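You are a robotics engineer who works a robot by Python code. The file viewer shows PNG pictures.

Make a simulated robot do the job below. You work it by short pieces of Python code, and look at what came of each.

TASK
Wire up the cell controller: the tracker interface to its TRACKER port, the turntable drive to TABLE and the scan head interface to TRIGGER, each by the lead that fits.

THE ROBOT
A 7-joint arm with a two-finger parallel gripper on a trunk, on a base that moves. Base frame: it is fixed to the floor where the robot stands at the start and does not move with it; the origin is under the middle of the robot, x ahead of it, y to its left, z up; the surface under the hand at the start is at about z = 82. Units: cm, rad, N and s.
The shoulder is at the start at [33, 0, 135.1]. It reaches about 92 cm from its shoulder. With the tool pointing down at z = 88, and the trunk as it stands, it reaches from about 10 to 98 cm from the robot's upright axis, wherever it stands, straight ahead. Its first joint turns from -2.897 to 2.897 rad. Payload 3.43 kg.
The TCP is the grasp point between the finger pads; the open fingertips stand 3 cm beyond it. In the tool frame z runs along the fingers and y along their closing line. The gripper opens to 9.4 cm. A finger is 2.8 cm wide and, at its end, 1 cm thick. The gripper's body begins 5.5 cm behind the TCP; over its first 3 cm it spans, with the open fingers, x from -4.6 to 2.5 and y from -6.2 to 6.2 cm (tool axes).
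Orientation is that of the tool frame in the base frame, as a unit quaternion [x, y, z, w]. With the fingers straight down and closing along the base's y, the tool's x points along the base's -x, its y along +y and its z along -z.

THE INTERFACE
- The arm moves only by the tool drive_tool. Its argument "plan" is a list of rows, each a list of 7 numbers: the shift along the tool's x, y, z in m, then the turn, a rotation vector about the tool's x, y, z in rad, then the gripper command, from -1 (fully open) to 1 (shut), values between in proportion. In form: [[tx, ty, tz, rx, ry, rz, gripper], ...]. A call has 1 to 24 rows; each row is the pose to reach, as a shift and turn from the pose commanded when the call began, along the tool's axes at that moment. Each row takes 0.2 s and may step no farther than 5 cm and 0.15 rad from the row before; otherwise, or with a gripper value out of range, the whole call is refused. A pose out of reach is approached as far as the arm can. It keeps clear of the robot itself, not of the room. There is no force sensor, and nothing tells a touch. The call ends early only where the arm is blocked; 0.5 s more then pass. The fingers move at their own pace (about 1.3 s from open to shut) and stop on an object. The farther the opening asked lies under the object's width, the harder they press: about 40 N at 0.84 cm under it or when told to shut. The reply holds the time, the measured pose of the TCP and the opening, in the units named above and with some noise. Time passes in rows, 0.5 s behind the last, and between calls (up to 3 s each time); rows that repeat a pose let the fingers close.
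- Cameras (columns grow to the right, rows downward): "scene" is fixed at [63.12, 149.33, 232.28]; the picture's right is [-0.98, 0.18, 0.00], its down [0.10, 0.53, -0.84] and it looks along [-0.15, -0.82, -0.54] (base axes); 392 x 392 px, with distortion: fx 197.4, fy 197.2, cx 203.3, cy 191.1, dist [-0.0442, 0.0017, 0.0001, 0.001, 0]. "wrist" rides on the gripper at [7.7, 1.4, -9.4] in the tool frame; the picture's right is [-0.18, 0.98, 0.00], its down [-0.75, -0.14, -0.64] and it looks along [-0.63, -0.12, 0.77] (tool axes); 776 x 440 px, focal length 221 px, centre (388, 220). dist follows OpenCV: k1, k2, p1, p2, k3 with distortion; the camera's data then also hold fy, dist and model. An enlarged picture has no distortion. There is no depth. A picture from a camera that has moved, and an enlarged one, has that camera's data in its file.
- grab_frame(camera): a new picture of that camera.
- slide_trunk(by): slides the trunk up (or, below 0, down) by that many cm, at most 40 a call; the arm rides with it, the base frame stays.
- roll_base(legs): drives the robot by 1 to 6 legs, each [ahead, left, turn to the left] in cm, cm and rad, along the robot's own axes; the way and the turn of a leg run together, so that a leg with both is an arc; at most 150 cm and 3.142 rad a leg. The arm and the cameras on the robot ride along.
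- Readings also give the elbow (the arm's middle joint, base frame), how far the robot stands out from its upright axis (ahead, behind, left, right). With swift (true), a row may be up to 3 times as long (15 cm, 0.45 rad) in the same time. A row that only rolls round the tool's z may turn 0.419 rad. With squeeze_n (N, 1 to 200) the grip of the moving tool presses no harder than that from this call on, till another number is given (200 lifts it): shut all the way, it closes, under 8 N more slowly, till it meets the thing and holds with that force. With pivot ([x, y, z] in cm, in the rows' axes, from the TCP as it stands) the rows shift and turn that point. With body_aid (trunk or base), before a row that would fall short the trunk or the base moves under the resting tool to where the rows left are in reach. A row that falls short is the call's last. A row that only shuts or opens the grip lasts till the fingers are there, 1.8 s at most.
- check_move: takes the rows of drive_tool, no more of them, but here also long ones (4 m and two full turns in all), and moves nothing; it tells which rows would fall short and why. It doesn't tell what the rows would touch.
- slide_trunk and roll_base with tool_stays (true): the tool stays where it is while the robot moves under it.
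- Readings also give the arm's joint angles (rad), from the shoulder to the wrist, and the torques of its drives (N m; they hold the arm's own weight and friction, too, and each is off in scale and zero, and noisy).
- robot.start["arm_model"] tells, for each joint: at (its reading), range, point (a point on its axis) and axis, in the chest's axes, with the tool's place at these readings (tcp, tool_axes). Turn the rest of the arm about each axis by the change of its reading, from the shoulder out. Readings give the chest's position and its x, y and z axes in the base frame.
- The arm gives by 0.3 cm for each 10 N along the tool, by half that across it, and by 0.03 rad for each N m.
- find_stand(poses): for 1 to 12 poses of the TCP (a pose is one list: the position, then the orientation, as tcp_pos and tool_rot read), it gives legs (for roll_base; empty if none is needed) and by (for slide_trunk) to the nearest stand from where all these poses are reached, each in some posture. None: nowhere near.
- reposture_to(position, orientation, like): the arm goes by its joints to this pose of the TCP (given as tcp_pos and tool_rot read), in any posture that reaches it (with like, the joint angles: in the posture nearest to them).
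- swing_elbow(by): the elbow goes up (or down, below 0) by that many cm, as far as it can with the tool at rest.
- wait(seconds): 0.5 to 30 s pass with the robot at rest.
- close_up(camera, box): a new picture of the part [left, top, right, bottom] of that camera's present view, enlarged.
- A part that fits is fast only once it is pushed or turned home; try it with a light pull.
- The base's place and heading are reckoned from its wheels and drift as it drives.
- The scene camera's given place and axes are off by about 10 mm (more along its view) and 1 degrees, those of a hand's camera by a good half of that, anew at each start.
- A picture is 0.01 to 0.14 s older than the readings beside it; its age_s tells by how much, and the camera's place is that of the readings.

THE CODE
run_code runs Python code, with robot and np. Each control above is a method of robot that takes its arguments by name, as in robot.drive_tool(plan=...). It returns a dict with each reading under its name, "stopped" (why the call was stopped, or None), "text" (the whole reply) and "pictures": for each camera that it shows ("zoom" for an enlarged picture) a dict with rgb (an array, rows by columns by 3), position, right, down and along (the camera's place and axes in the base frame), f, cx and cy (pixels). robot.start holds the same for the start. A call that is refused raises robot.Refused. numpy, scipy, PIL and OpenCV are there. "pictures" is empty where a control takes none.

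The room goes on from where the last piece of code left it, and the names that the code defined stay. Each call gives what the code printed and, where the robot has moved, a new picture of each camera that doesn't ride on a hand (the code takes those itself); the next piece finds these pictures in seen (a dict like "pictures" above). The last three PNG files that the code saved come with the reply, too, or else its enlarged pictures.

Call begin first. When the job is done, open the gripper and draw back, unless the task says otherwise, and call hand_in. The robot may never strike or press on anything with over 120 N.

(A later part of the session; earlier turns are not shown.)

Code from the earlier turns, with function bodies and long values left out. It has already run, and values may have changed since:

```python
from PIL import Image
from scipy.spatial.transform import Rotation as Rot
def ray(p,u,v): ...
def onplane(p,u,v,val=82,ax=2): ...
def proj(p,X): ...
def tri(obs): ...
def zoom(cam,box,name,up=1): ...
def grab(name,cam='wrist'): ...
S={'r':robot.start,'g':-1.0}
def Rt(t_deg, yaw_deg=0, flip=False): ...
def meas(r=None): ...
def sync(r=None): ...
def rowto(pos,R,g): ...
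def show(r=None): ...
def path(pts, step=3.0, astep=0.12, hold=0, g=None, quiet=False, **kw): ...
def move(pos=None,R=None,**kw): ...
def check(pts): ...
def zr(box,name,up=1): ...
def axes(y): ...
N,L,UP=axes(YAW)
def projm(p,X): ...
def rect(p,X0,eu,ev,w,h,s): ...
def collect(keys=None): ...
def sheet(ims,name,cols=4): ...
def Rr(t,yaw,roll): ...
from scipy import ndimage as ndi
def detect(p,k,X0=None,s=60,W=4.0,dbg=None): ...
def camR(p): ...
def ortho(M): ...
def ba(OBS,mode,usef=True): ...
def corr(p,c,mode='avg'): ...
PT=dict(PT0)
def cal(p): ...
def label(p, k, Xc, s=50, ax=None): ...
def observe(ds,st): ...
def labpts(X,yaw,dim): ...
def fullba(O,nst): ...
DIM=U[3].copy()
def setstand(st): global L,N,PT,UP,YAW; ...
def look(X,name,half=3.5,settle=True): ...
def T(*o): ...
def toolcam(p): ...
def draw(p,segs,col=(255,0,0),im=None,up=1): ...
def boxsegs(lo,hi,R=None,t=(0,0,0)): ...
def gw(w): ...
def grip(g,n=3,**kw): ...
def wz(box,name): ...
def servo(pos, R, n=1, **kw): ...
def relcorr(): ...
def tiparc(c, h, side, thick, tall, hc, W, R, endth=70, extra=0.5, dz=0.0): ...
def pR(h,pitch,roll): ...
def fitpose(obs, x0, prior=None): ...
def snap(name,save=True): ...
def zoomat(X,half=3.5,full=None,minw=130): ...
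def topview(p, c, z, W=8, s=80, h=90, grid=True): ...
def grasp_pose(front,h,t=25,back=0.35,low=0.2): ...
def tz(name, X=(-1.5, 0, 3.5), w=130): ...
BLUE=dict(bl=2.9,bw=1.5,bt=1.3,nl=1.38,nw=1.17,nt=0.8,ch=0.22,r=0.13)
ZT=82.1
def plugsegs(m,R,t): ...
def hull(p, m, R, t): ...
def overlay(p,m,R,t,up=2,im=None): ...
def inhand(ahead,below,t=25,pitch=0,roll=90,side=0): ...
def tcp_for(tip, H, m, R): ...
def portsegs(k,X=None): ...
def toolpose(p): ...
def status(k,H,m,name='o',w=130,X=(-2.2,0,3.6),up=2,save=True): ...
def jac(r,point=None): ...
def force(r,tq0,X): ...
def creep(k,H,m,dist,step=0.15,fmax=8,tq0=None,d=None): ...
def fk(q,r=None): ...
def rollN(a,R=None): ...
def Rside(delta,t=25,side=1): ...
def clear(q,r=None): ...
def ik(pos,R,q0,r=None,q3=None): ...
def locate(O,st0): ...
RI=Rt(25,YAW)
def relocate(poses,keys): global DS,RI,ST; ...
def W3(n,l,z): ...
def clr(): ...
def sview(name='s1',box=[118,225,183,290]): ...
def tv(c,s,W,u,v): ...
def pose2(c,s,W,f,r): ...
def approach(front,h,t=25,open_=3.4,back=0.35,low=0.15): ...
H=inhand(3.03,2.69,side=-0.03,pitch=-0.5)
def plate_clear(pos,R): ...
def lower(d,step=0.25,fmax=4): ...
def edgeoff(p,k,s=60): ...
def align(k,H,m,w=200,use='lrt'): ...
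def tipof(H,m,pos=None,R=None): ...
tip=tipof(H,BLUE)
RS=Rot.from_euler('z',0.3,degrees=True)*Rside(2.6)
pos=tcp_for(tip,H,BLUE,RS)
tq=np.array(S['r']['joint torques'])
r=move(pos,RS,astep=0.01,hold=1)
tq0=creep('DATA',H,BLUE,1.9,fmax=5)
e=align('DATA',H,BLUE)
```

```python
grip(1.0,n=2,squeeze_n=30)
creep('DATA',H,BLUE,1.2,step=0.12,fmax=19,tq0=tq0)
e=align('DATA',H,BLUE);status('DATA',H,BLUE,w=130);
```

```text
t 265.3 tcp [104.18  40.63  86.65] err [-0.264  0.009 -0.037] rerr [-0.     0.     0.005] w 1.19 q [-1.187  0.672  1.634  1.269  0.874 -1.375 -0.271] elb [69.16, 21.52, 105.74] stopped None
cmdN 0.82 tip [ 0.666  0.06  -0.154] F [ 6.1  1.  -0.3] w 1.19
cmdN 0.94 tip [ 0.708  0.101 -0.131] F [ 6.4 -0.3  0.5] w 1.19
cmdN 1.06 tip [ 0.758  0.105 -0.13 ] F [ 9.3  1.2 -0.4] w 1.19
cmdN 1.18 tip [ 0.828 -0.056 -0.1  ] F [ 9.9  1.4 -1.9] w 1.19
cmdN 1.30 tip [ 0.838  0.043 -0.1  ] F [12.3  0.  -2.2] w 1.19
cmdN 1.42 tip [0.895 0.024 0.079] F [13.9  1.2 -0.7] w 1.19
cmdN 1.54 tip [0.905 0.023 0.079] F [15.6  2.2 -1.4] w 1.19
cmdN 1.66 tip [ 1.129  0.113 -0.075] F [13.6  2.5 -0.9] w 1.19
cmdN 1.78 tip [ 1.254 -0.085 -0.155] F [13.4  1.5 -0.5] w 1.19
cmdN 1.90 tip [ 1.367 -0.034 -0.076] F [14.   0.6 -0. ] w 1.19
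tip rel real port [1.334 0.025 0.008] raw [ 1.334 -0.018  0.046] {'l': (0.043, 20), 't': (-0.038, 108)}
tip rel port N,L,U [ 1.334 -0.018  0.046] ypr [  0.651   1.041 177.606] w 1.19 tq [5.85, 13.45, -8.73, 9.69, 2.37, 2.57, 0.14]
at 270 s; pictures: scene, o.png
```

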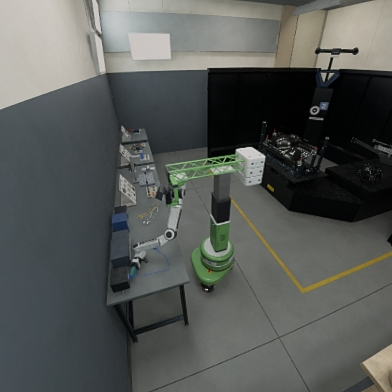

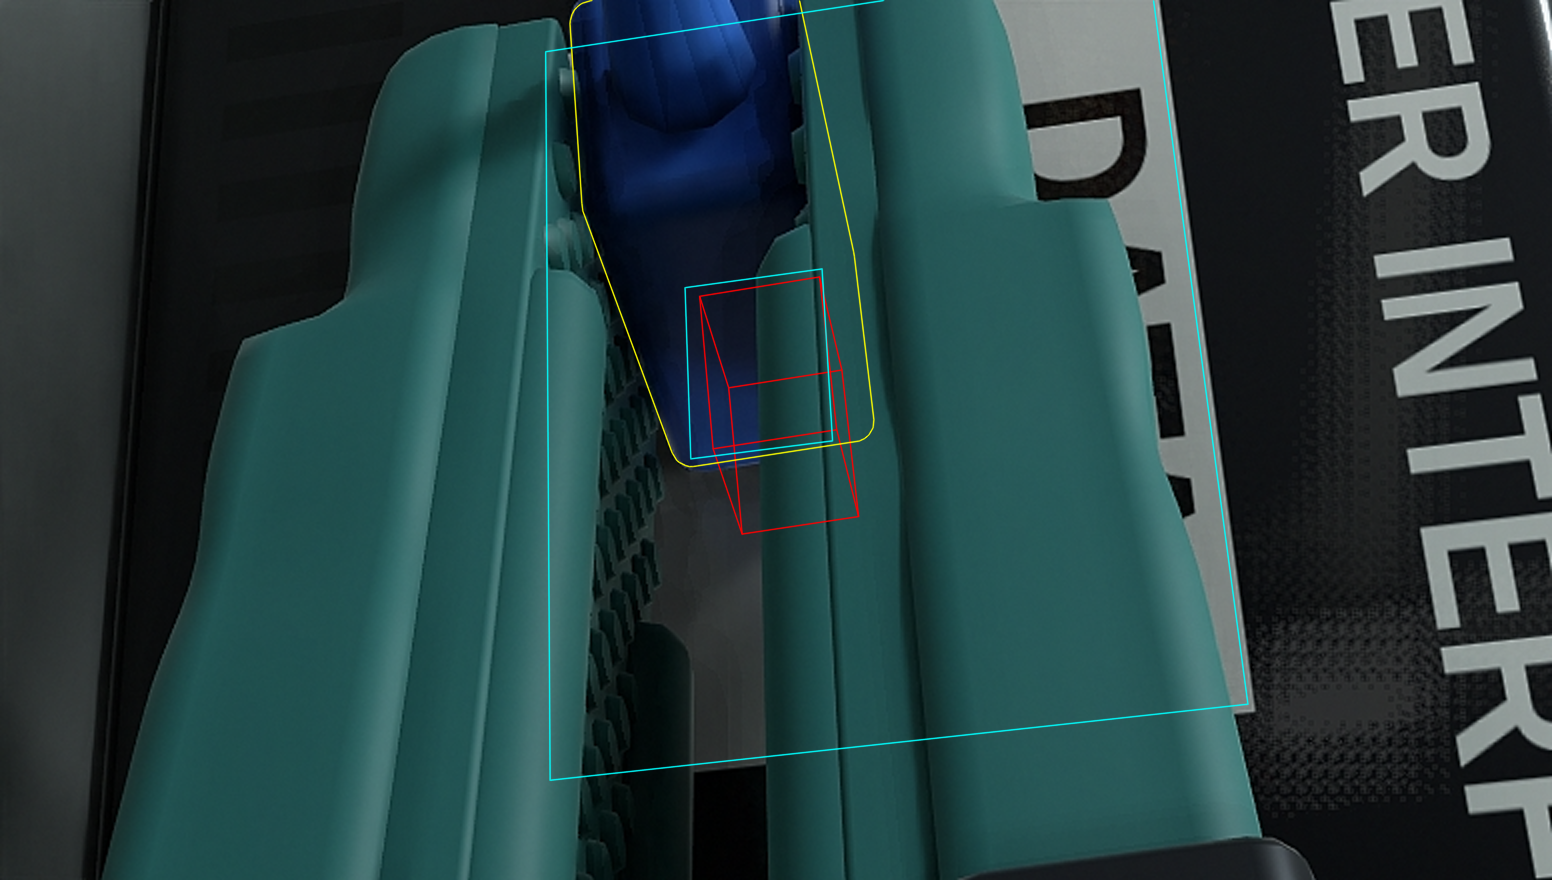

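```python
creep('DATA',H,BLUE,0.8,step=0.1,fmax=24,tq0=tq0)
e=align('DATA',H,BLUE)
print('relax');creep('DATA',H,BLUE,1.0,step=0.2,fmax=40,tq0=tq0,d=-N)
e=align('DATA',H,BLUE);status('DATA',H,BLUE,w=130);
```

```text
cmdN 2.00 tip [ 1.381 -0.042 -0.075] F [15.8  1.1 -2.1] w 1.19
cmdN 2.10 tip [ 1.384 -0.029 -0.081] F [22.2  3.6 -4.5] w 1.19
cmdN 2.20 tip [ 1.382 -0.011 -0.08 ] F [25.5  3.9 -5.2] w 1.19
tip rel real port [1.381 0.05  0.005] raw [ 1.381 -0.051 -0.023] {'l': (0.101, 21), 't': (0.028, 103)}
relax
cmdN 2.00 tip [ 1.386 -0.018 -0.08 ] F [21.8  4.7 -6.8] w 1.19
cmdN 1.80 tip [ 1.385 -0.021 -0.074] F [14.1  2.1 -4.6] w 1.19
cmdN 1.60 tip [ 1.385 -0.039 -0.079] F [ 7.5  0.9 -1.9] w 1.19
cmdN 1.40 tip [ 1.376 -0.029 -0.08 ] F [ 4.1  0.9 -0.3] w 1.19
cmdN 1.20 tip [ 1.377 -0.048  0.02 ] F [-2.9 -0.5  0.7] w 1.19
tip rel real port [ 1.319 -0.01   0.001] raw [ 1.319 -0.015 -0.023] {'l': (0.005, 21), 't': (0.024, 104)}
tip rel port N,L,U [ 1.319 -0.015 -0.023] ypr [ -0.24    0.863 177.569] w 1.19 tq [-0.18, 10.37, -7.41, 6.39, 1.13, -0.78, 0.23]
at 273 s; pictures: scene, o.png
```

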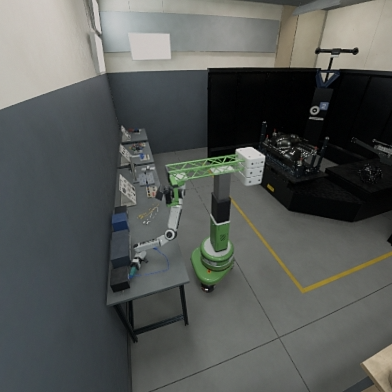

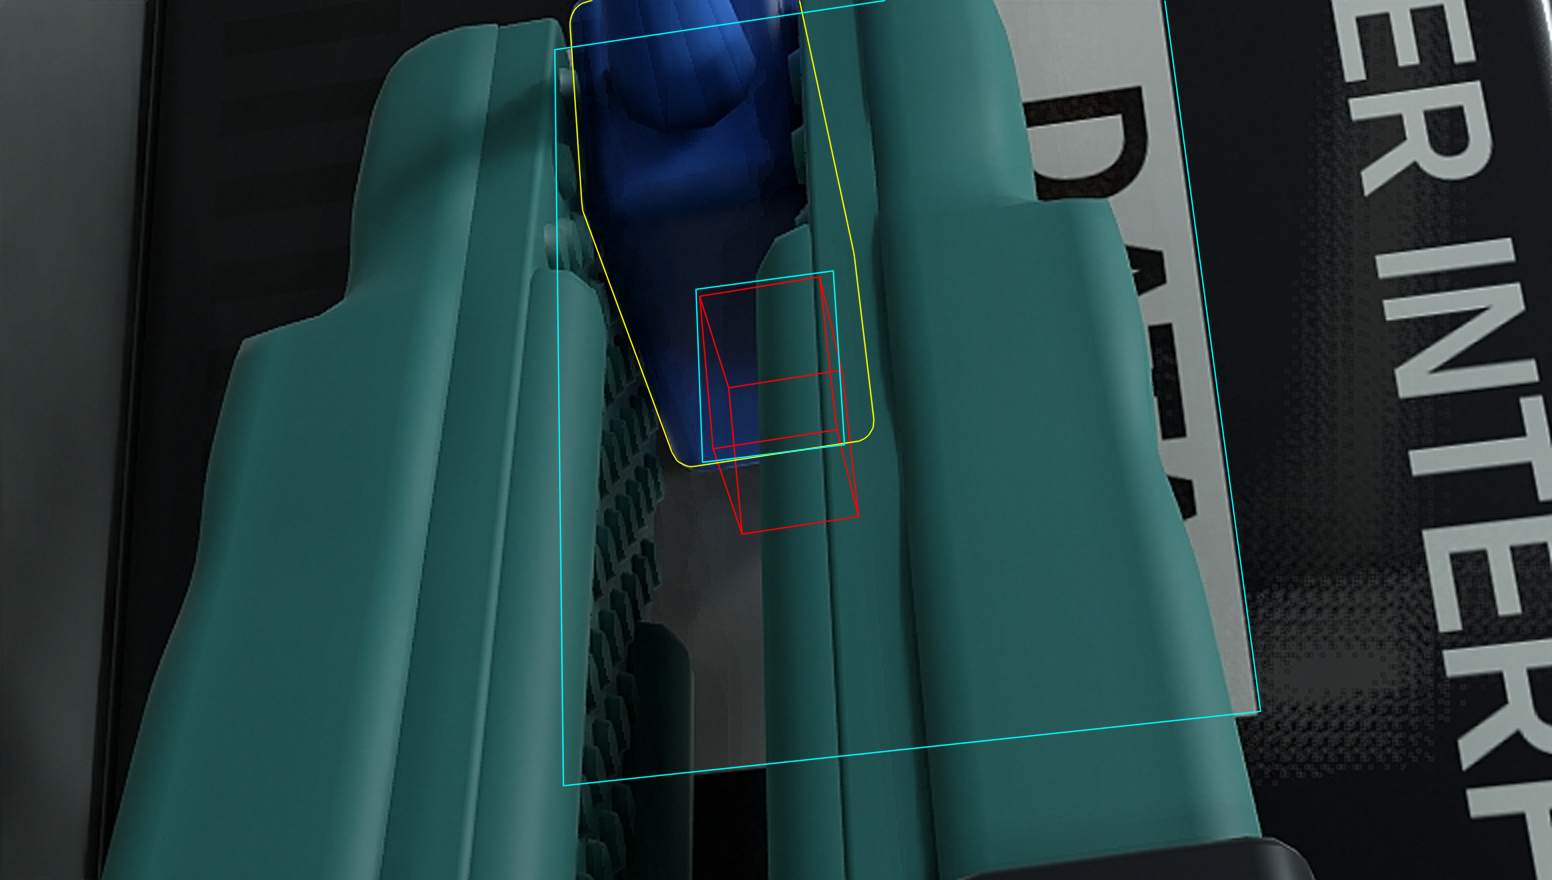

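```python
creep('DATA',H,BLUE,0.12,step=0.12,fmax=40,tq0=tq0,d=-N)
e=align('DATA',H,BLUE)
creep('DATA',H,BLUE,0.6,step=0.6,fmax=40,tq0=tq0)
creep('DATA',H,BLUE,0.25,step=0.25,fmax=40,tq0=tq0,d=-N)
grip(gw(2.4),n=2)
zt=S['R'].apply([0,0,1])
move(S['pos']-zt*1.0-N*0.2+UP*0.05,step=0.3,quiet=True)
move(S['pos']-zt*2.0+UP*0.1,step=0.5,hold=1)
a=tz('g1',w=260)['rgb'];Image.fromarray(a).save('o.png');sview();
```

```text
cmdN 1.08 tip [ 1.362 -0.069  0.021] F [-6.3 -1.4  0.9] w 1.19
tip rel real port [1.348 0.017 0.004] raw [ 1.348 -0.095 -0.008] {'l': (0.112, 21), 't': (0.012, 104)}
cmdN 1.68 tip [ 1.364 -0.046  0.02 ] F [ 8.7  0.9 -1.3] w 1.19
cmdN 1.43 tip [ 1.363 -0.048 -0.001] F [ 5.2  0.6 -1.3] w 1.19
t 275.3 tcp [105.22  40.62  86.64] err [ 0.053 -0.097 -0.047] rerr [-0.002 -0.001  0.007] w 2.42 q [-1.131  0.682  1.606  1.215  0.866 -1.372 -0.295] elb [70.6, 21.23, 105.97] stopped None
t 277.9 tcp [104.02  37.73  86.95] err [-0.066 -0.097 -0.023] rerr [-0.002 -0.001  0.007] w 2.42 q [-1.199  0.648  1.669  1.333  0.892 -1.435 -0.246] elb [68.53, 20.71, 105.19] stopped None
at 278 s; pictures: scene, o.png, s1.png
```

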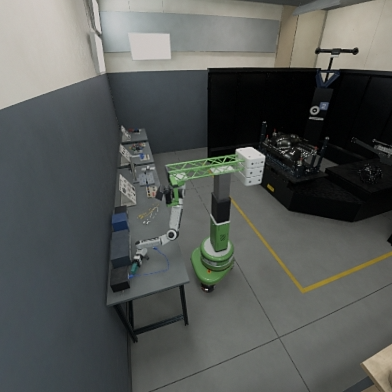

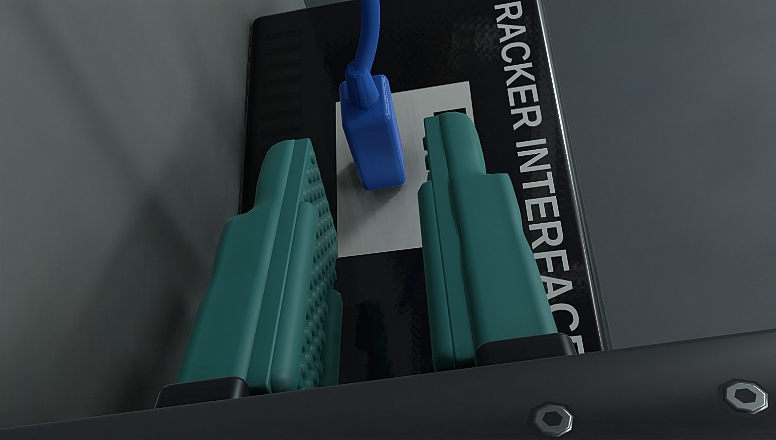

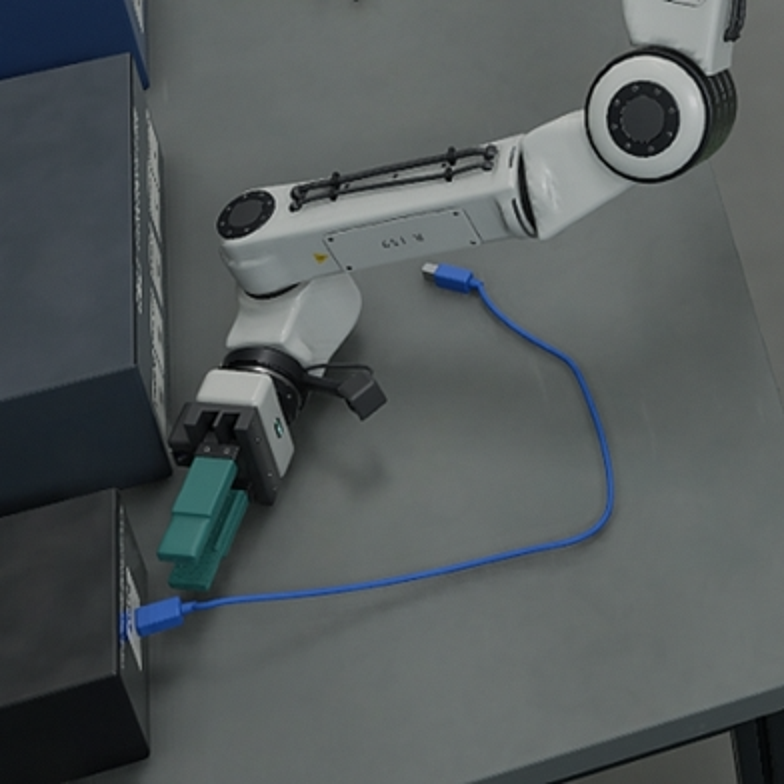

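```python
move(S['pos']-N*2+UP*1.5,step=0.7,quiet=True)
move(S['pos']-N*3+UP*7,step=1.5,quiet=True)
move(W3(97,12,96),RI,step=2,astep=0.1,quiet=True)
grip(gw(4),n=0,quiet=True)
move(W3(91,3,92),Rt(8,0),hold=1);clr()
c=W3(89,3,0);p=look(c+UP*82.8,'b6',5)
Image.fromarray(topview(p,c,83.6,10,80)).save('o.png');
```

```text
t 286.2 tcp [90.15 14.75 91.96] err [ 0.334 -0.188 -0.04 ] rerr [ 0.002 -0.     0.   ] w 3.99 q [-1.887  0.501  1.707  2.119 -0.553 -1.843  0.054] elb [55.55, 17.23, 102.21] stopped None
{'wrist': 26.2, 'fore': 17.3, 'elbow': 12.9, 'wN': 93.2}
at 287 s; pictures: scene, b6.png, o.png
```

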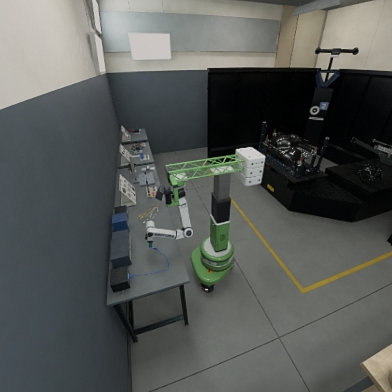

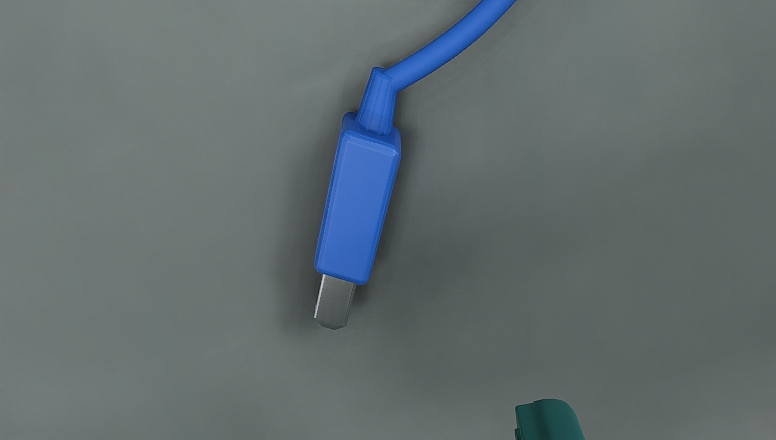

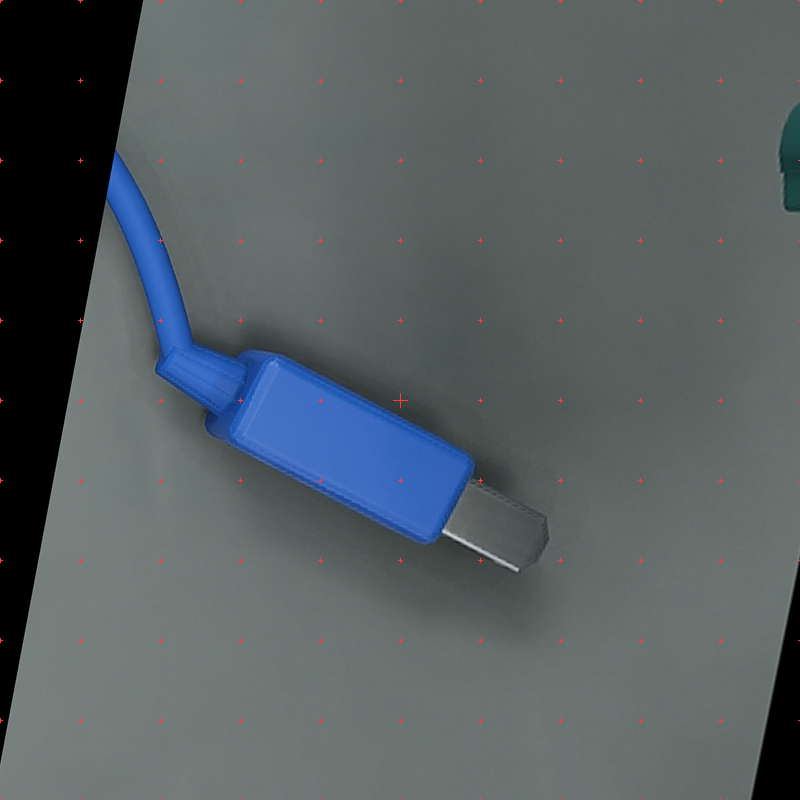

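```python
def take(front,h,m,t=25,back=0.5,low=0.15,open_=3.4,sq=15,zc=0.76):
    approach(front,h,t=t,back=back,low=low,open_=open_)
    a=tz('g1',w=160)
    grip(1.0,n=4,squeeze_n=sq)
    p=tz('g2',X=(-1,0,3.4),w=130)
    tt,R=toolpose(p);ah=(np.r_[front,0]-tt)@axes(h)[0];be=tt[2]-(ZT+zc);print('ahead',ah,'below',be)
    move(S['pos']+UP*3,step=0.7,hold=1)
    return ah,be
def handview(H,m,name='o'):
    p=tz('g3',X=(-1.3,0,3.4),w=130)
    im=overlay(toolcam(p),m,*H,up=3);Image.fromarray(im[:1200,650:1750]).save(name+'.png')
fB,hB=pose2(c,80,10,(457,506),(250,398))
ah,be=take(fB,hB,BLUE,sq=30)
H=inhand(ah,be,side=-0.03);handview(H,BLUE)
```

```text
front [88.546 13.35 ] heading -27.6 len 2.92
t 291.0 tcp [85.81 14.48 85.6 ] err [-0.043 -0.275  0.039] rerr [0.004 0.002 0.006] w 3.4 q [-2.25   0.737  2.129  2.009 -0.857 -1.206  0.644] elb [44.88, 18.61, 105.86] stopped None
t 293.2 tcp [85.83 14.6  85.48] err [-0.023 -0.155 -0.081] rerr [ 0.004 -0.     0.006] w 1.19 q [-2.248  0.737  2.128  2.005 -0.86  -1.206  0.646] elb [45.01, 18.61, 106.01] stopped None
ahead 3.006852743261412 below 2.656562431180589
t 294.7 tcp [85.95 14.55 88.69] err [ 0.097 -0.205  0.129] rerr [ 0.004 -0.     0.006] w 1.19 q [-2.232  0.744  2.073  2.086 -0.876 -1.285  0.6  ] elb [45.16, 19.18, 106.09] stopped None
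at 295 s; pictures: scene, o.png
```

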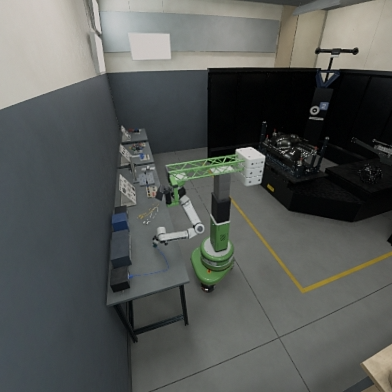

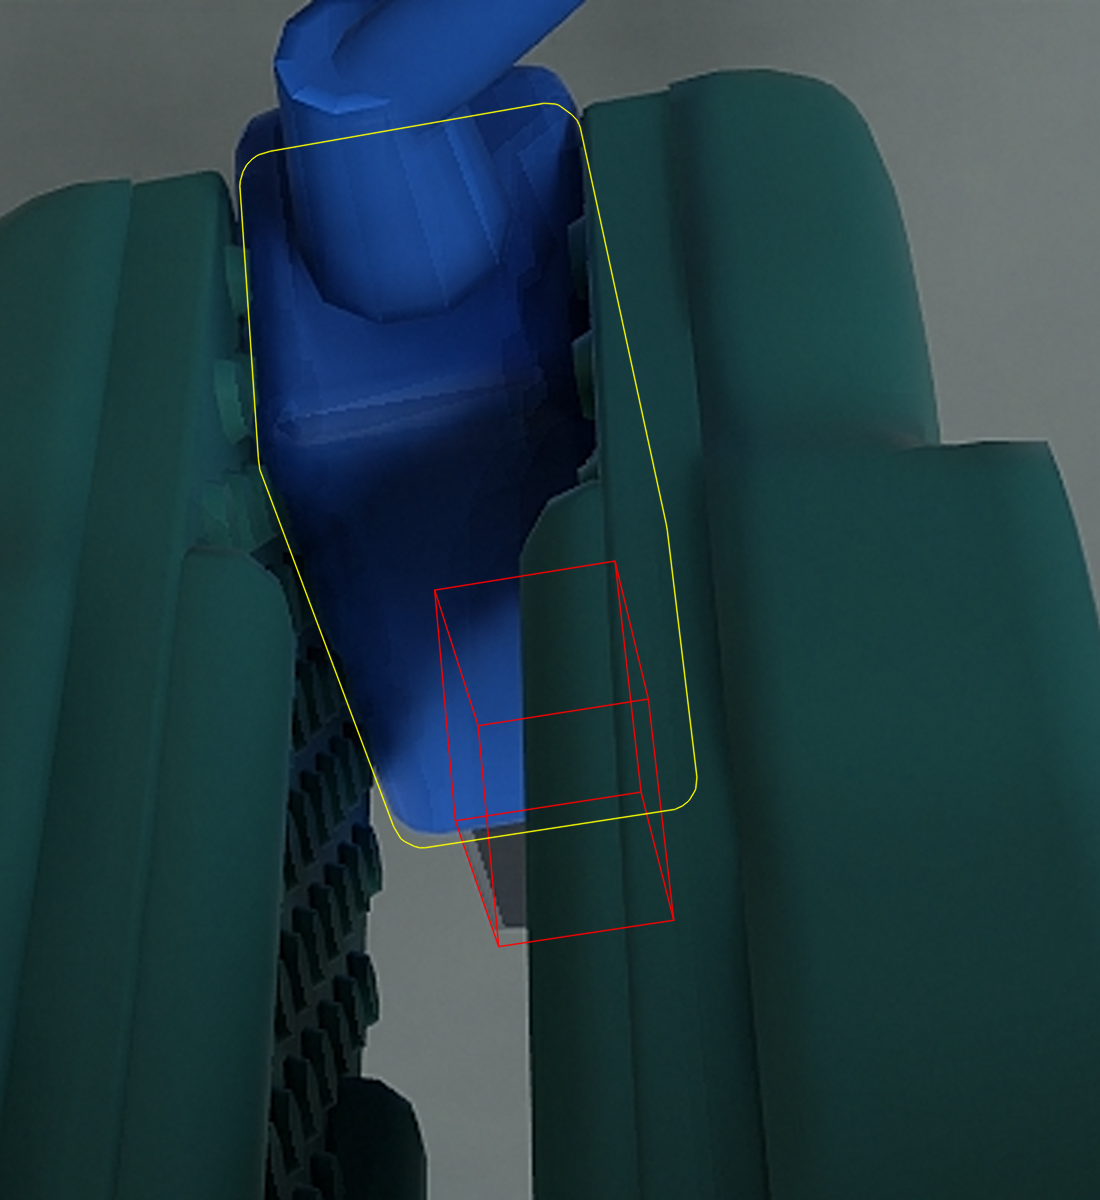

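```python
H=inhand(2.91,2.70,side=-0.01,pitch=-0.5);handview(H,BLUE)
RS=Rside(2.8)
pre=tcp_for(PT['TRACKER']-N*2.0,H,BLUE,RS);print(pre@N,pre@L,plate_clear(pre,RS))
move(W3(97,4,94),RI,step=1.5,astep=0.08);clr()
r=robot.swing_elbow(by=-6);S['r']=r;show();clr()
check([(W3(98,3,94),rollN(45)),(W3(100,2,94),RS),(pre+UP*3,RS),(pre,RS),(pre+N*4.3,RS)])
```

```text
104.2999169939099 1.5228010888356938 0.35
t 296.8 tcp [96.06 16.53 94.04] err [ 0.428 -0.188  0.04 ] rerr [0.002 0.004 0.008] w 1.19 q [-1.97   0.36   1.665  2.135 -0.449 -1.632  0.087] elb [56.38, 12.9, 99.67] stopped None
{'wrist': 26.4, 'fore': 15.8, 'elbow': 10.8, 'wN': 92.9}
t 297.6 tcp [96.06 16.55 94.06] err [ 0.428 -0.168  0.06 ] rerr [-0.001  0.002  0.003] w 1.19 q [-2.175  0.199  1.747  2.154 -0.356 -1.688  0.265] elb [57.89, 7.58, 98.19] stopped None
{'wrist': 25.6, 'fore': 14.2, 'elbow': 9.2, 'wN': 93.4}
every row is in reach
at 298 s; pictures: scene, o.png
```

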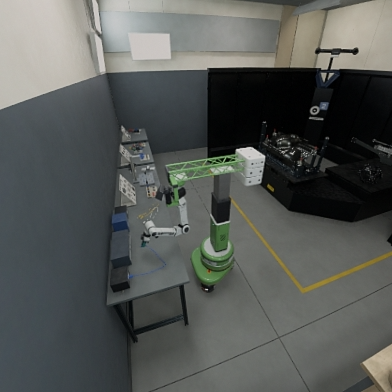

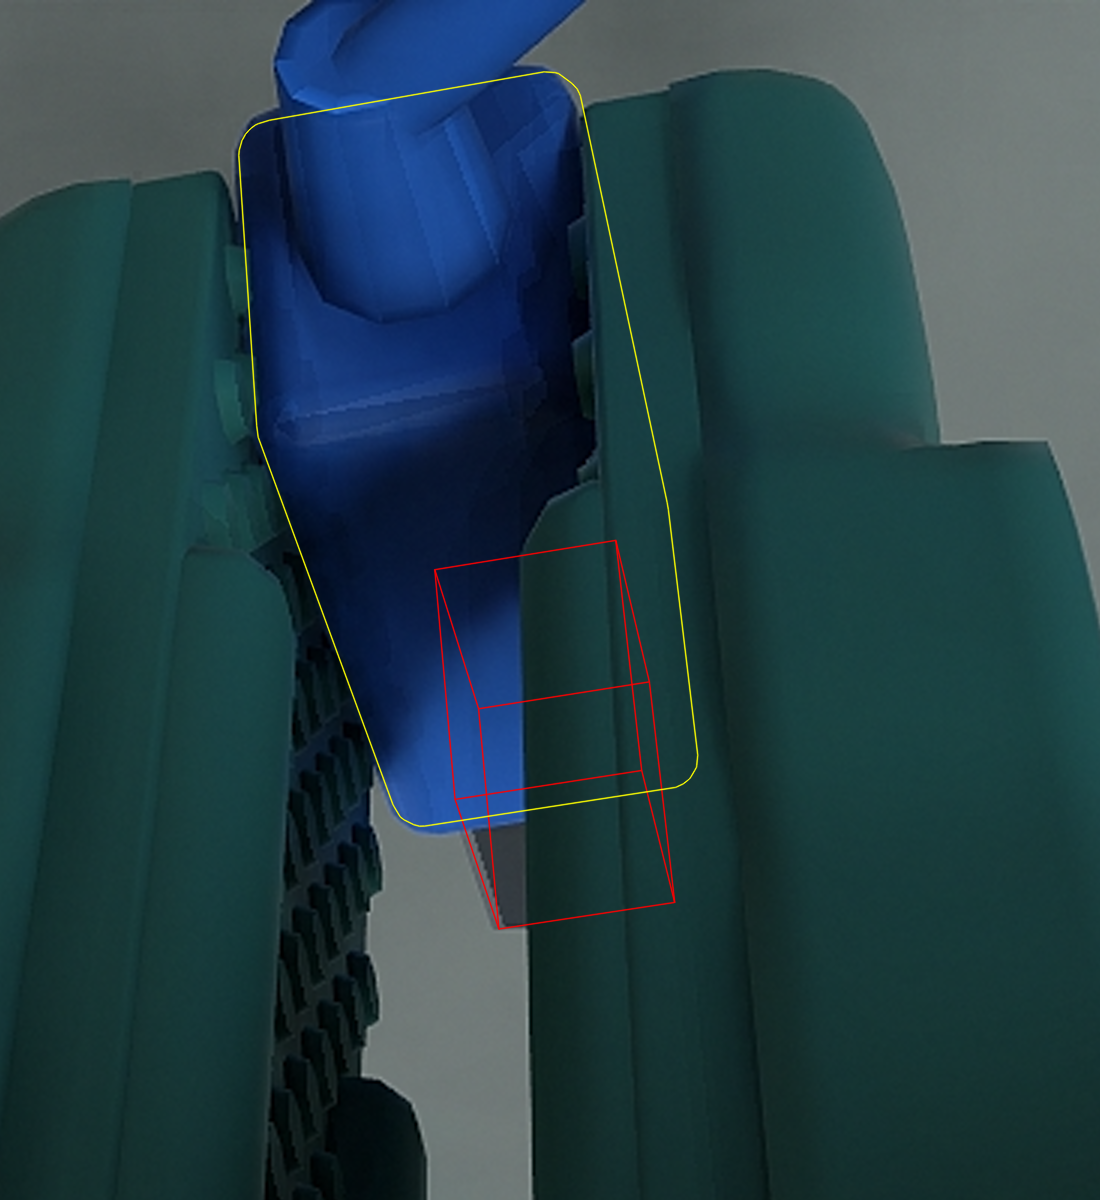

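```python
H=inhand(2.91,2.70,side=-0.025,pitch=-0.5)
sync()
move(W3(98,3,94),rollN(45),step=1.5,astep=0.08,quiet=True)
move(W3(100,2,94),RS,step=1.5,astep=0.08,hold=1);clr()
move(pre+UP*2.5,RS,step=1,hold=1);clr()
lower(2.25);clr()
e=align('TRACKER',H,BLUE)
sview(box=[118,205,193,280]);status('TRACKER',H,BLUE,w=200);
```

```text
t 302.5 tcp [98.4  15.24 93.92] err [-0.469  0.11  -0.08 ] rerr [0.002 0.001 0.   ] w 1.19 q [-1.621  0.311  2.147  1.934  1.288 -1.73   0.178] elb [61.1, 9.99, 98.6] stopped None
{'wrist': 8.7, 'fore': 11.6, 'elbow': 9.8, 'wN': 95.2}
t 304.5 tcp [102.9   15.06  89.21] err [-0.294 -0.162 -0.019] rerr [ 0.002  0.001 -0.002] w 1.19 q [-1.517  0.024  1.791  1.655  1.485 -1.408  0.086] elb [63.57, 0.79, 97.86] stopped None
{'wrist': 4.2, 'fore': 9.4, 'elbow': 8.6, 'wN': 99.5}
z 88.86 cmd 88.98 plate 2.47 [0. 0. 0.]
z 88.68 cmd 88.73 plate 2.29 [0. 0. 0.]
z 88.35 cmd 88.48 plate 1.98 [-0.1 -0.7 -0.1]
z 88.17 cmd 88.23 plate 1.78 [ 0.2 -0.4 -0.2]
z 87.74 cmd 87.98 plate 1.35 [-0.3 -0.8 -0.1]
z 87.71 cmd 87.73 plate 1.34 [-0.7 -1.1  0.5]
z 87.30 cmd 87.48 plate 0.91 [-1.8 -1.7  0.7]
z 87.01 cmd 87.23 plate 0.64 [-0.8 -1.4  0.5]
z 86.85 cmd 86.98 plate 0.46 [-1.3 -1.5  0.2]
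{'wrist': 2.1, 'fore': 8.9, 'elbow': 8.8, 'wN': 99.3}
tip rel real port [-2.176  0.159  0.211] raw [-2.176  0.135  0.118] {'l': (0.033, 3), 'r': (0.015, 13), 't': (0.093, 9), 'b': (-0.266, 66)}
tip rel port N,L,U [-2.176  0.135  0.118] ypr [ -0.696   1.198 177.562] w 1.19 tq [0.42, -1.55, -0.22, 9.54, 1.32, 0.14, 0.14]
at 310 s; pictures: scene, s1.png, o.png
```

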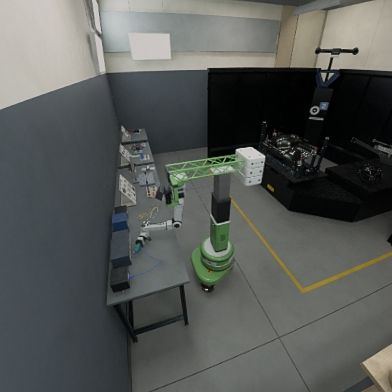

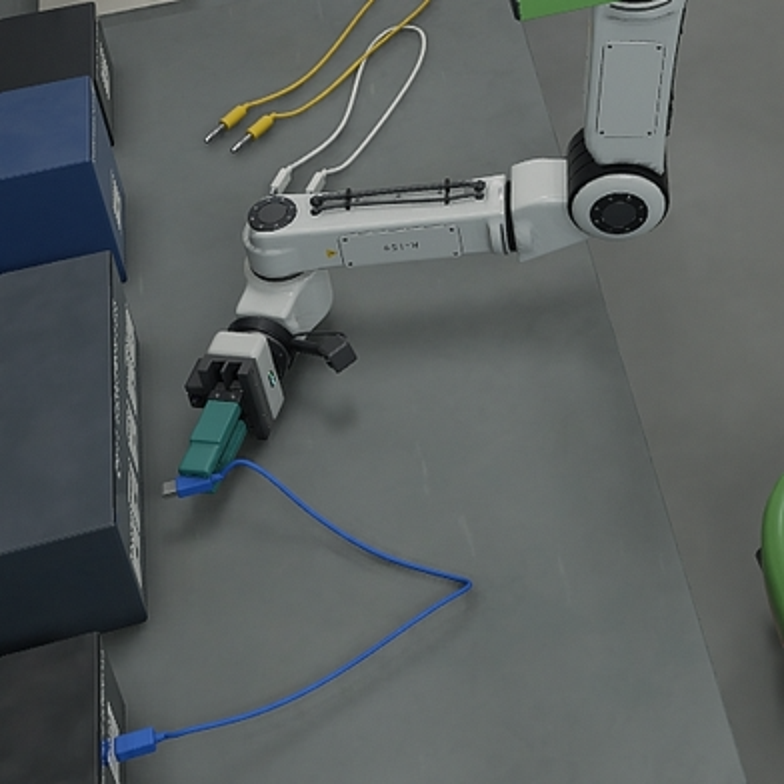

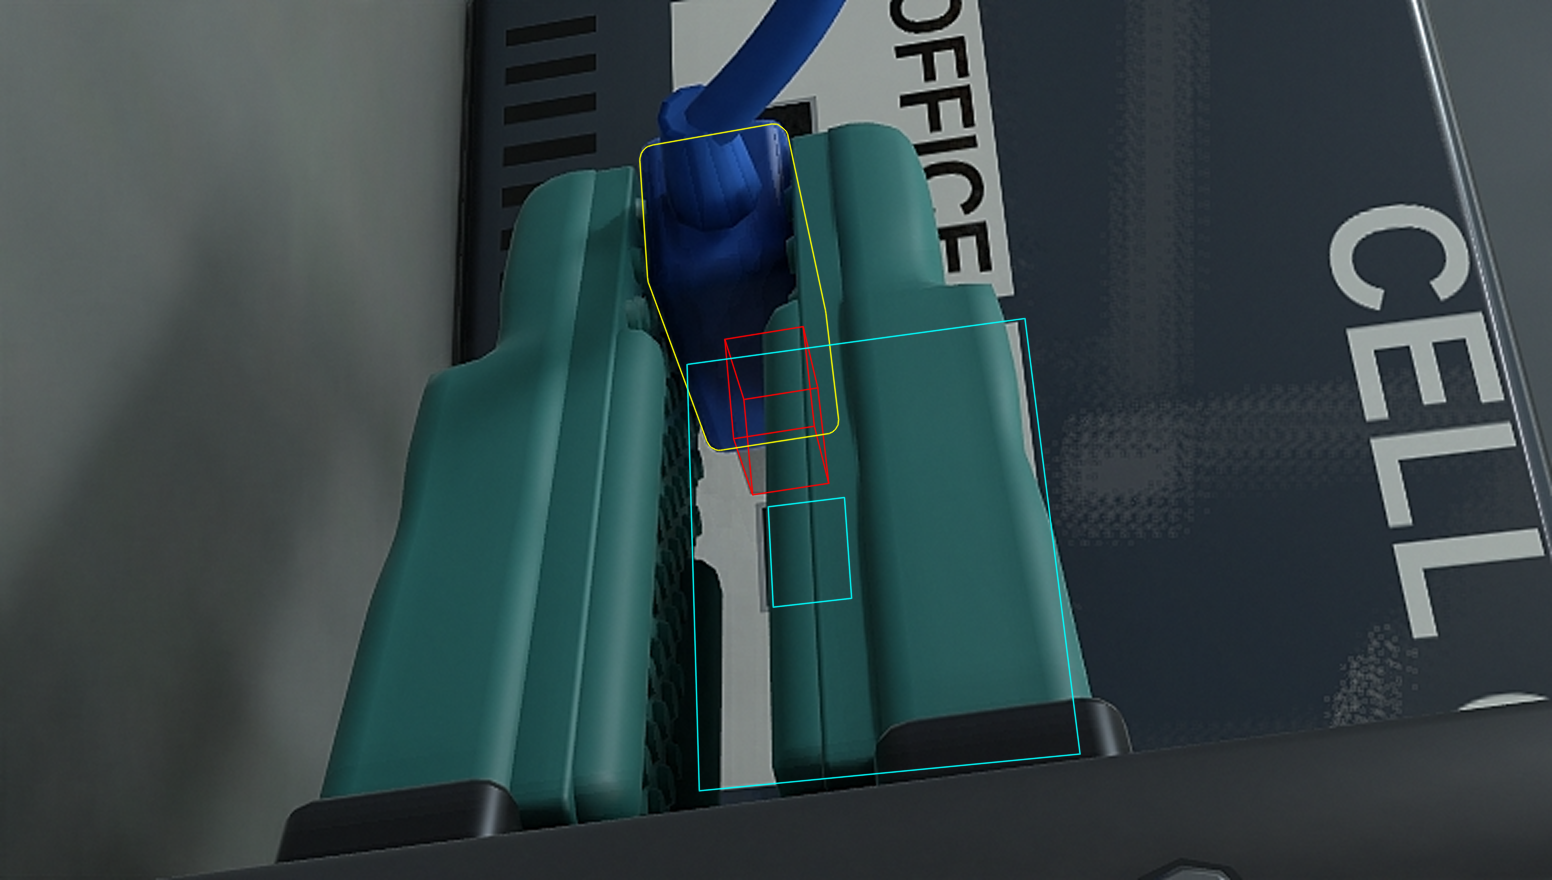

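```python
def rotip(H,m,dR,shift=0,**kw):
    tip=tipof(H,m)+shift;R=dR*S['R'];return move(tcp_for(tip,H,m,R),R,**kw)
def closein(k,H,m,e,stops=(-0.8,-0.35),use='lrt'):
    for n in stops:
        move(S['pos']+N*(n-e[0])-L*e[1]*.9-UP*e[2]*.9,step=0.3,hold=1,quiet=True);e=align(k,H,m,use=use)
    return e
rotip(H,BLUE,Rot.from_euler('z',0.5,degrees=True),quiet=True)
e=closein('TRACKER',H,BLUE,e)
move(S['pos']-L*e[1]*.8-UP*e[2]*.8,quiet=True)
tq0=creep('TRACKER',H,BLUE,1.2,fmax=6)
e=align('TRACKER',H,BLUE);status('TRACKER',H,BLUE,w=130);clr()
```

```text
tip rel real port [-0.911 -0.047  0.038] raw [-0.911 -0.053  0.013] {'l': (0.002, 18), 'r': (0.01, 10), 't': (0.025, 73), 'b': (-0.233, 17)}
tip rel real port [-0.256  0.128  0.003] raw [-0.256  0.026  0.011] {'l': (0.112, 18), 'r': (0.092, 10), 't': (-0.008, 88), 'b': (-0.32, 5)}
cmdN 0.09 tip [-0.23  -0.197 -0.092] F [0. 0. 0.] w 1.19
cmdN 0.24 tip [-0.029 -0.053 -0.163] F [-0.3 -0.1 -0. ] w 1.19
cmdN 0.39 tip [ 0.169 -0.079 -0.153] F [-0.3 -0.7 -0.1] w 1.19
cmdN 0.54 tip [ 0.262 -0.061 -0.072] F [ 0.4 -0.6 -1.4] w 1.19
cmdN 0.69 tip [ 0.309 -0.05  -0.051] F [ 1.1 -1.1 -1.3] w 1.19
cmdN 0.84 tip [ 0.414 -0.023 -0.061] F [ 3.3 -0.7 -1.6] w 1.19
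cmdN 0.99 tip [ 0.474 -0.03  -0.031] F [ 5.1 -0.7 -2.4] w 1.19
cmdN 1.14 tip [0.577 0.173 0.033] F [ 5.2 -1.6 -2.5] w 1.19
tip rel real port [0.555 0.    0.024] raw [0.555 0.14  0.015] {'l': (-0.143, 19), 'r': (-0.136, 9), 't': (0.009, 98)}
tip rel port N,L,U [0.555 0.14  0.015] ypr [  0.252   0.992 177.647] w 1.19 tq [1.43, -6.39, 4.95, 8.76, 0.72, 1.5, 0.21]
{'wrist': 1.9, 'fore': 9.3, 'elbow': 10.2, 'wN': 103.0}
at 317 s; pictures: scene, o.png
```

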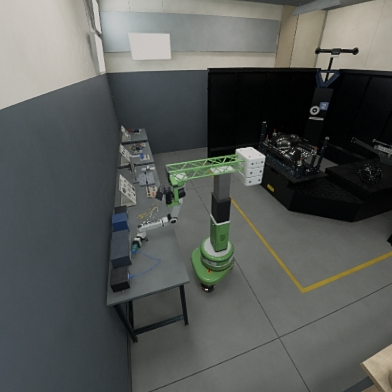

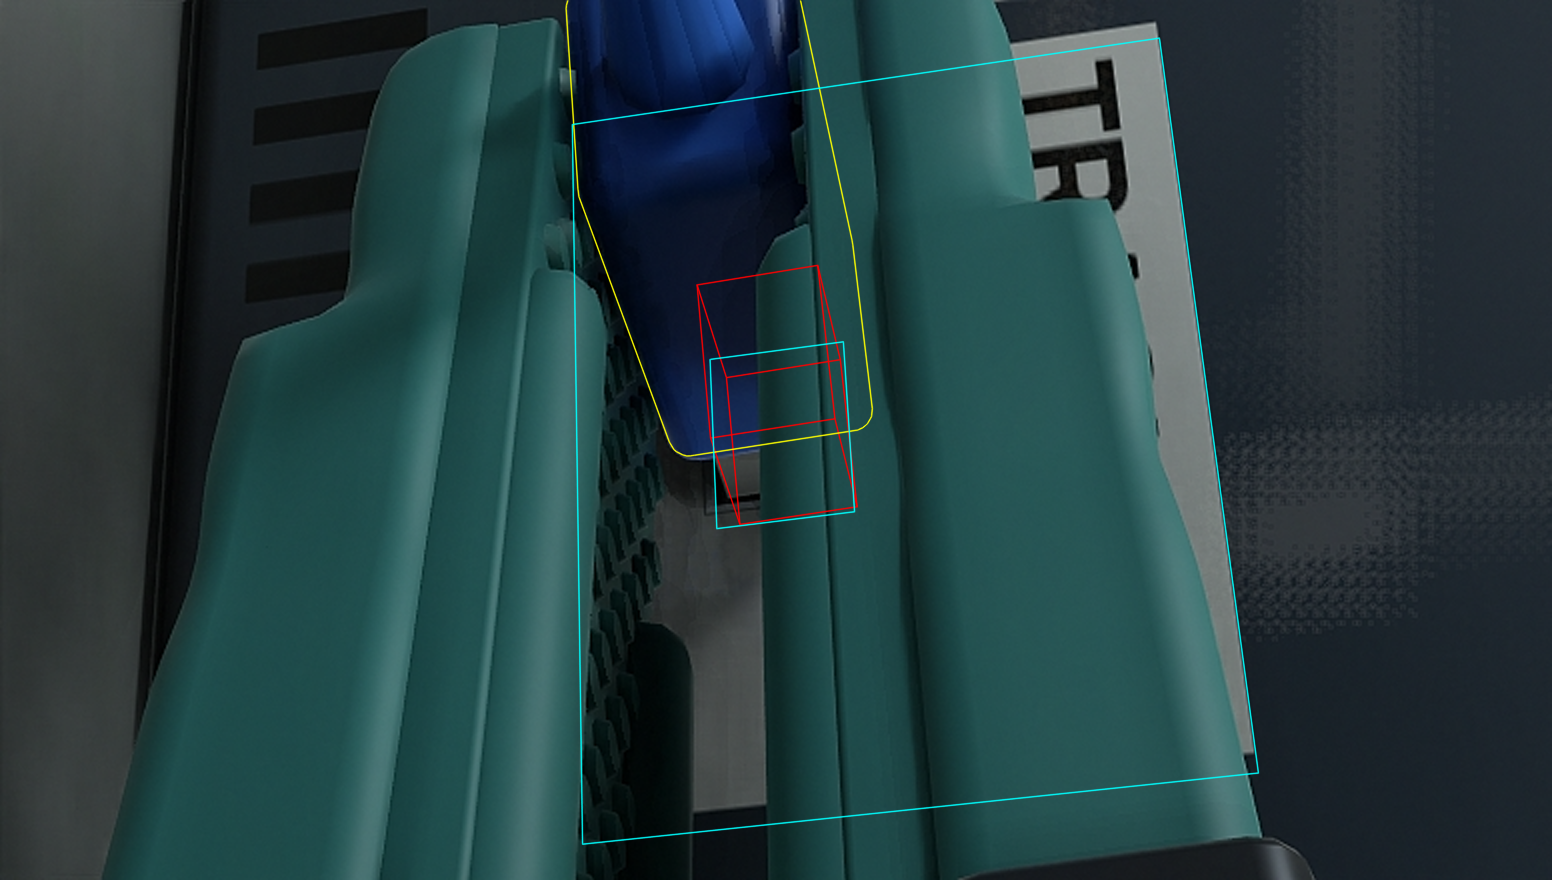

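```python
creep('TRACKER',H,BLUE,1.8,step=0.12,fmax=22,tq0=tq0)
e=align('TRACKER',H,BLUE);status('TRACKER',H,BLUE,w=130);
```

```text
cmdN 1.26 tip [0.799 0.014 0.013] F [ 6.1 -1.8 -2. ] w 1.19
cmdN 1.38 tip [0.815 0.017 0.008] F [ 6.4 -3.2 -1.4] w 1.19
cmdN 1.50 tip [ 0.921 -0.016 -0.047] F [10.  -2.  -2.1] w 1.19
cmdN 1.62 tip [ 0.998 -0.092 -0.048] F [12.4 -1.6 -3.1] w 1.19
cmdN 1.74 tip [ 1.036 -0.08  -0.047] F [14.4 -1.5 -2.9] w 1.19
cmdN 1.86 tip [ 1.114 -0.055 -0.072] F [12.3 -2.5 -2.6] w 1.19
cmdN 1.98 tip [ 1.298  0.041 -0.012] F [12.2 -2.5 -2. ] w 1.19
cmdN 2.10 tip [ 1.387  0.136 -0.047] F [16.1 -1.8 -2.2] w 1.19
cmdN 2.22 tip [ 1.389  0.146 -0.048] F [20.6  0.2 -2.9] w 1.19
cmdN 2.34 tip [ 1.395  0.151 -0.053] F [23.7  0.5 -3.6] w 1.19
tip rel real port [1.34  0.009 0.012] raw [ 1.34   0.06  -0.061] {'l': (-0.051, 22), 't': (0.073, 108)}
tip rel port N,L,U [ 1.34   0.06  -0.061] ypr [  1.213   0.992 177.739] w 1.19 tq [2.26, -8.88, 9.72, 9.33, 0.91, 5.25, 0.22]
at 321 s; pictures: scene, o.png
```

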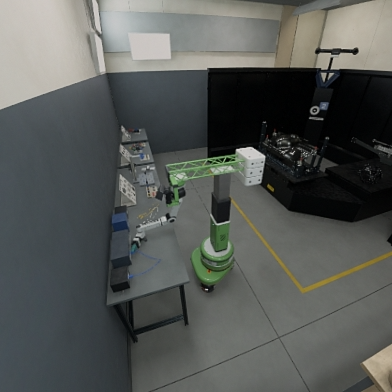

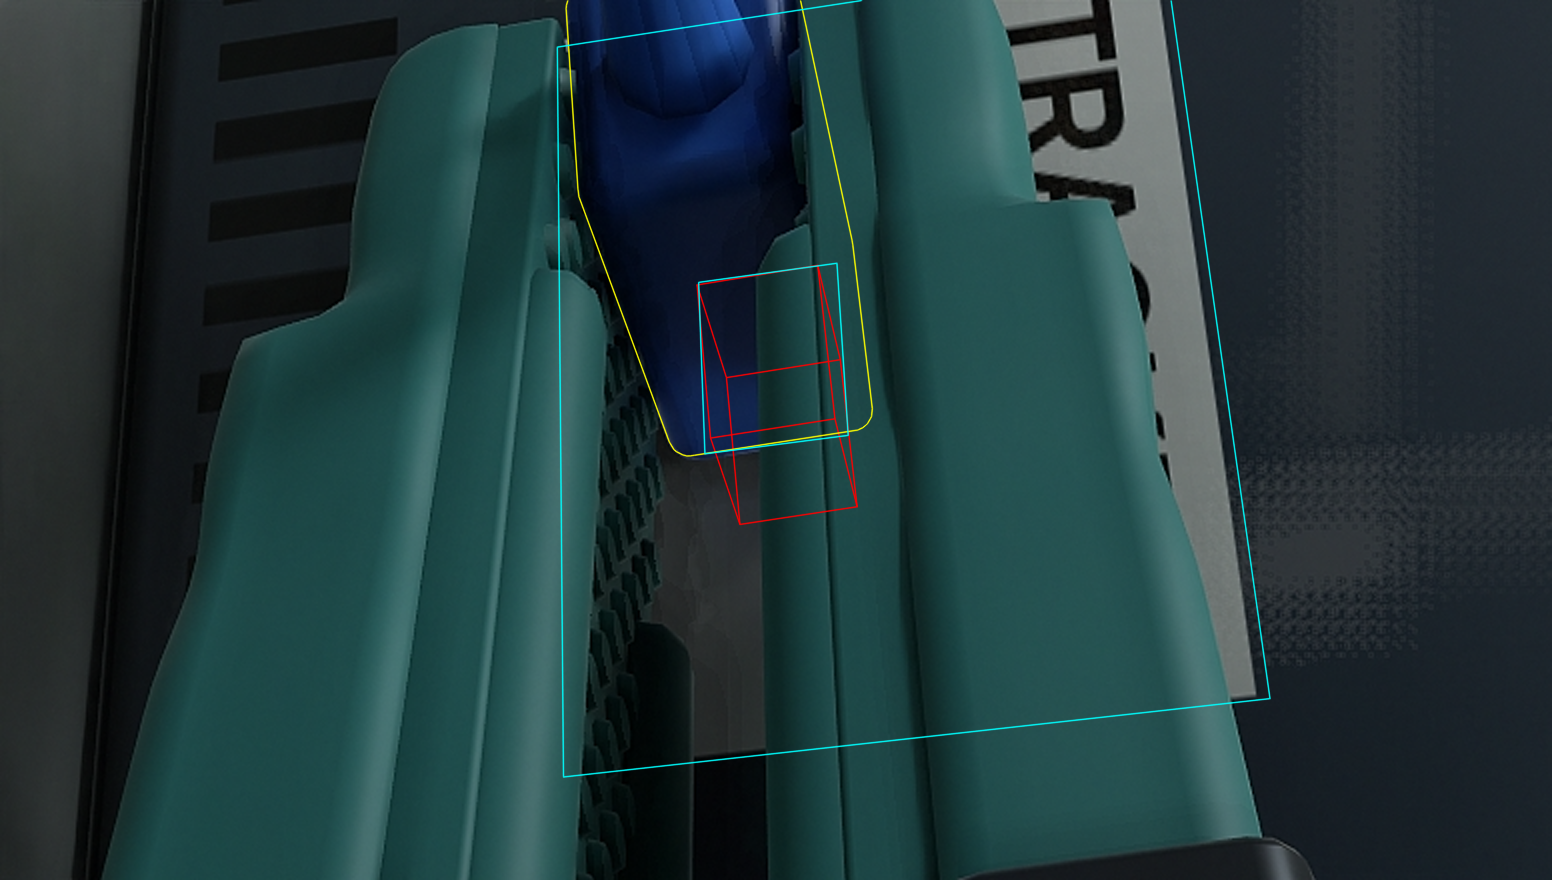

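```python
def pulltest(k,H,m,tq0,fp=-5,maxn=14):
    n=0
    while n<maxn:
        r=move(S['pos']-N*(0.3 if n<2 else 0.1),quiet=True);n+=1;t,R=meas();tip=tipof(H,m,t,R);F=force(r,tq0,tip)
        print('pull depth %.2f'%((tip-PT[k])@N),np.round(F,1))
        if F[0]<fp: break
    e=align(k,H,m)
    for i in range(10):
        r=move(S['pos']+N*0.15,quiet=True);t,R=meas();tip=tipof(H,m,t,R);F=force(r,tq0,tip)
        if F[0]>6: break
    print('repush %.2f'%((tip-PT[k])@N),np.round(F,1))
    move(S['pos']-N*0.15,quiet=True)
def release_side(w=2.4):
    grip(gw(w),n=2,quiet=True)
    zt=S['R'].apply([0,0,1])
    move(S['pos']-zt*1.0-N*0.2+UP*0.05,step=0.3,quiet=True)
    move(S['pos']-zt*2.0+UP*0.1,step=0.5,hold=1)
pulltest('TRACKER',H,BLUE,tq0)
release_side()
a=tz('g1',w=260)['rgb'];Image.fromarray(a).save('o.png');sview(box=[118,205,193,280]);
```

```text
pull depth 1.39 [10.1 -2.5 -2. ]
pull depth 1.40 [ 4.2 -4.5 -1.8]
pull depth 1.40 [ 0.  -5.2 -1.6]
pull depth 1.22 [-8.1 -5.8 -1.2]
tip rel real port [ 1.319 -0.018  0.011] raw [ 1.319 -0.066 -0.045] {'l': (0.048, 22), 't': (0.056, 108)}
repush 1.22 [ 7.1 -3.9 -1.4]
t 328.5 tcp [105.63  12.76  86.77] err [-0.352  0.162 -0.279] rerr [ 0.003 -0.003 -0.001] w 2.4 q [-1.813 -0.272  1.84   1.45   1.803 -1.183 -0.031] elb [67.28, -8.63, 99.84] stopped None
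at 329 s; pictures: scene, o.png, s1.png
```

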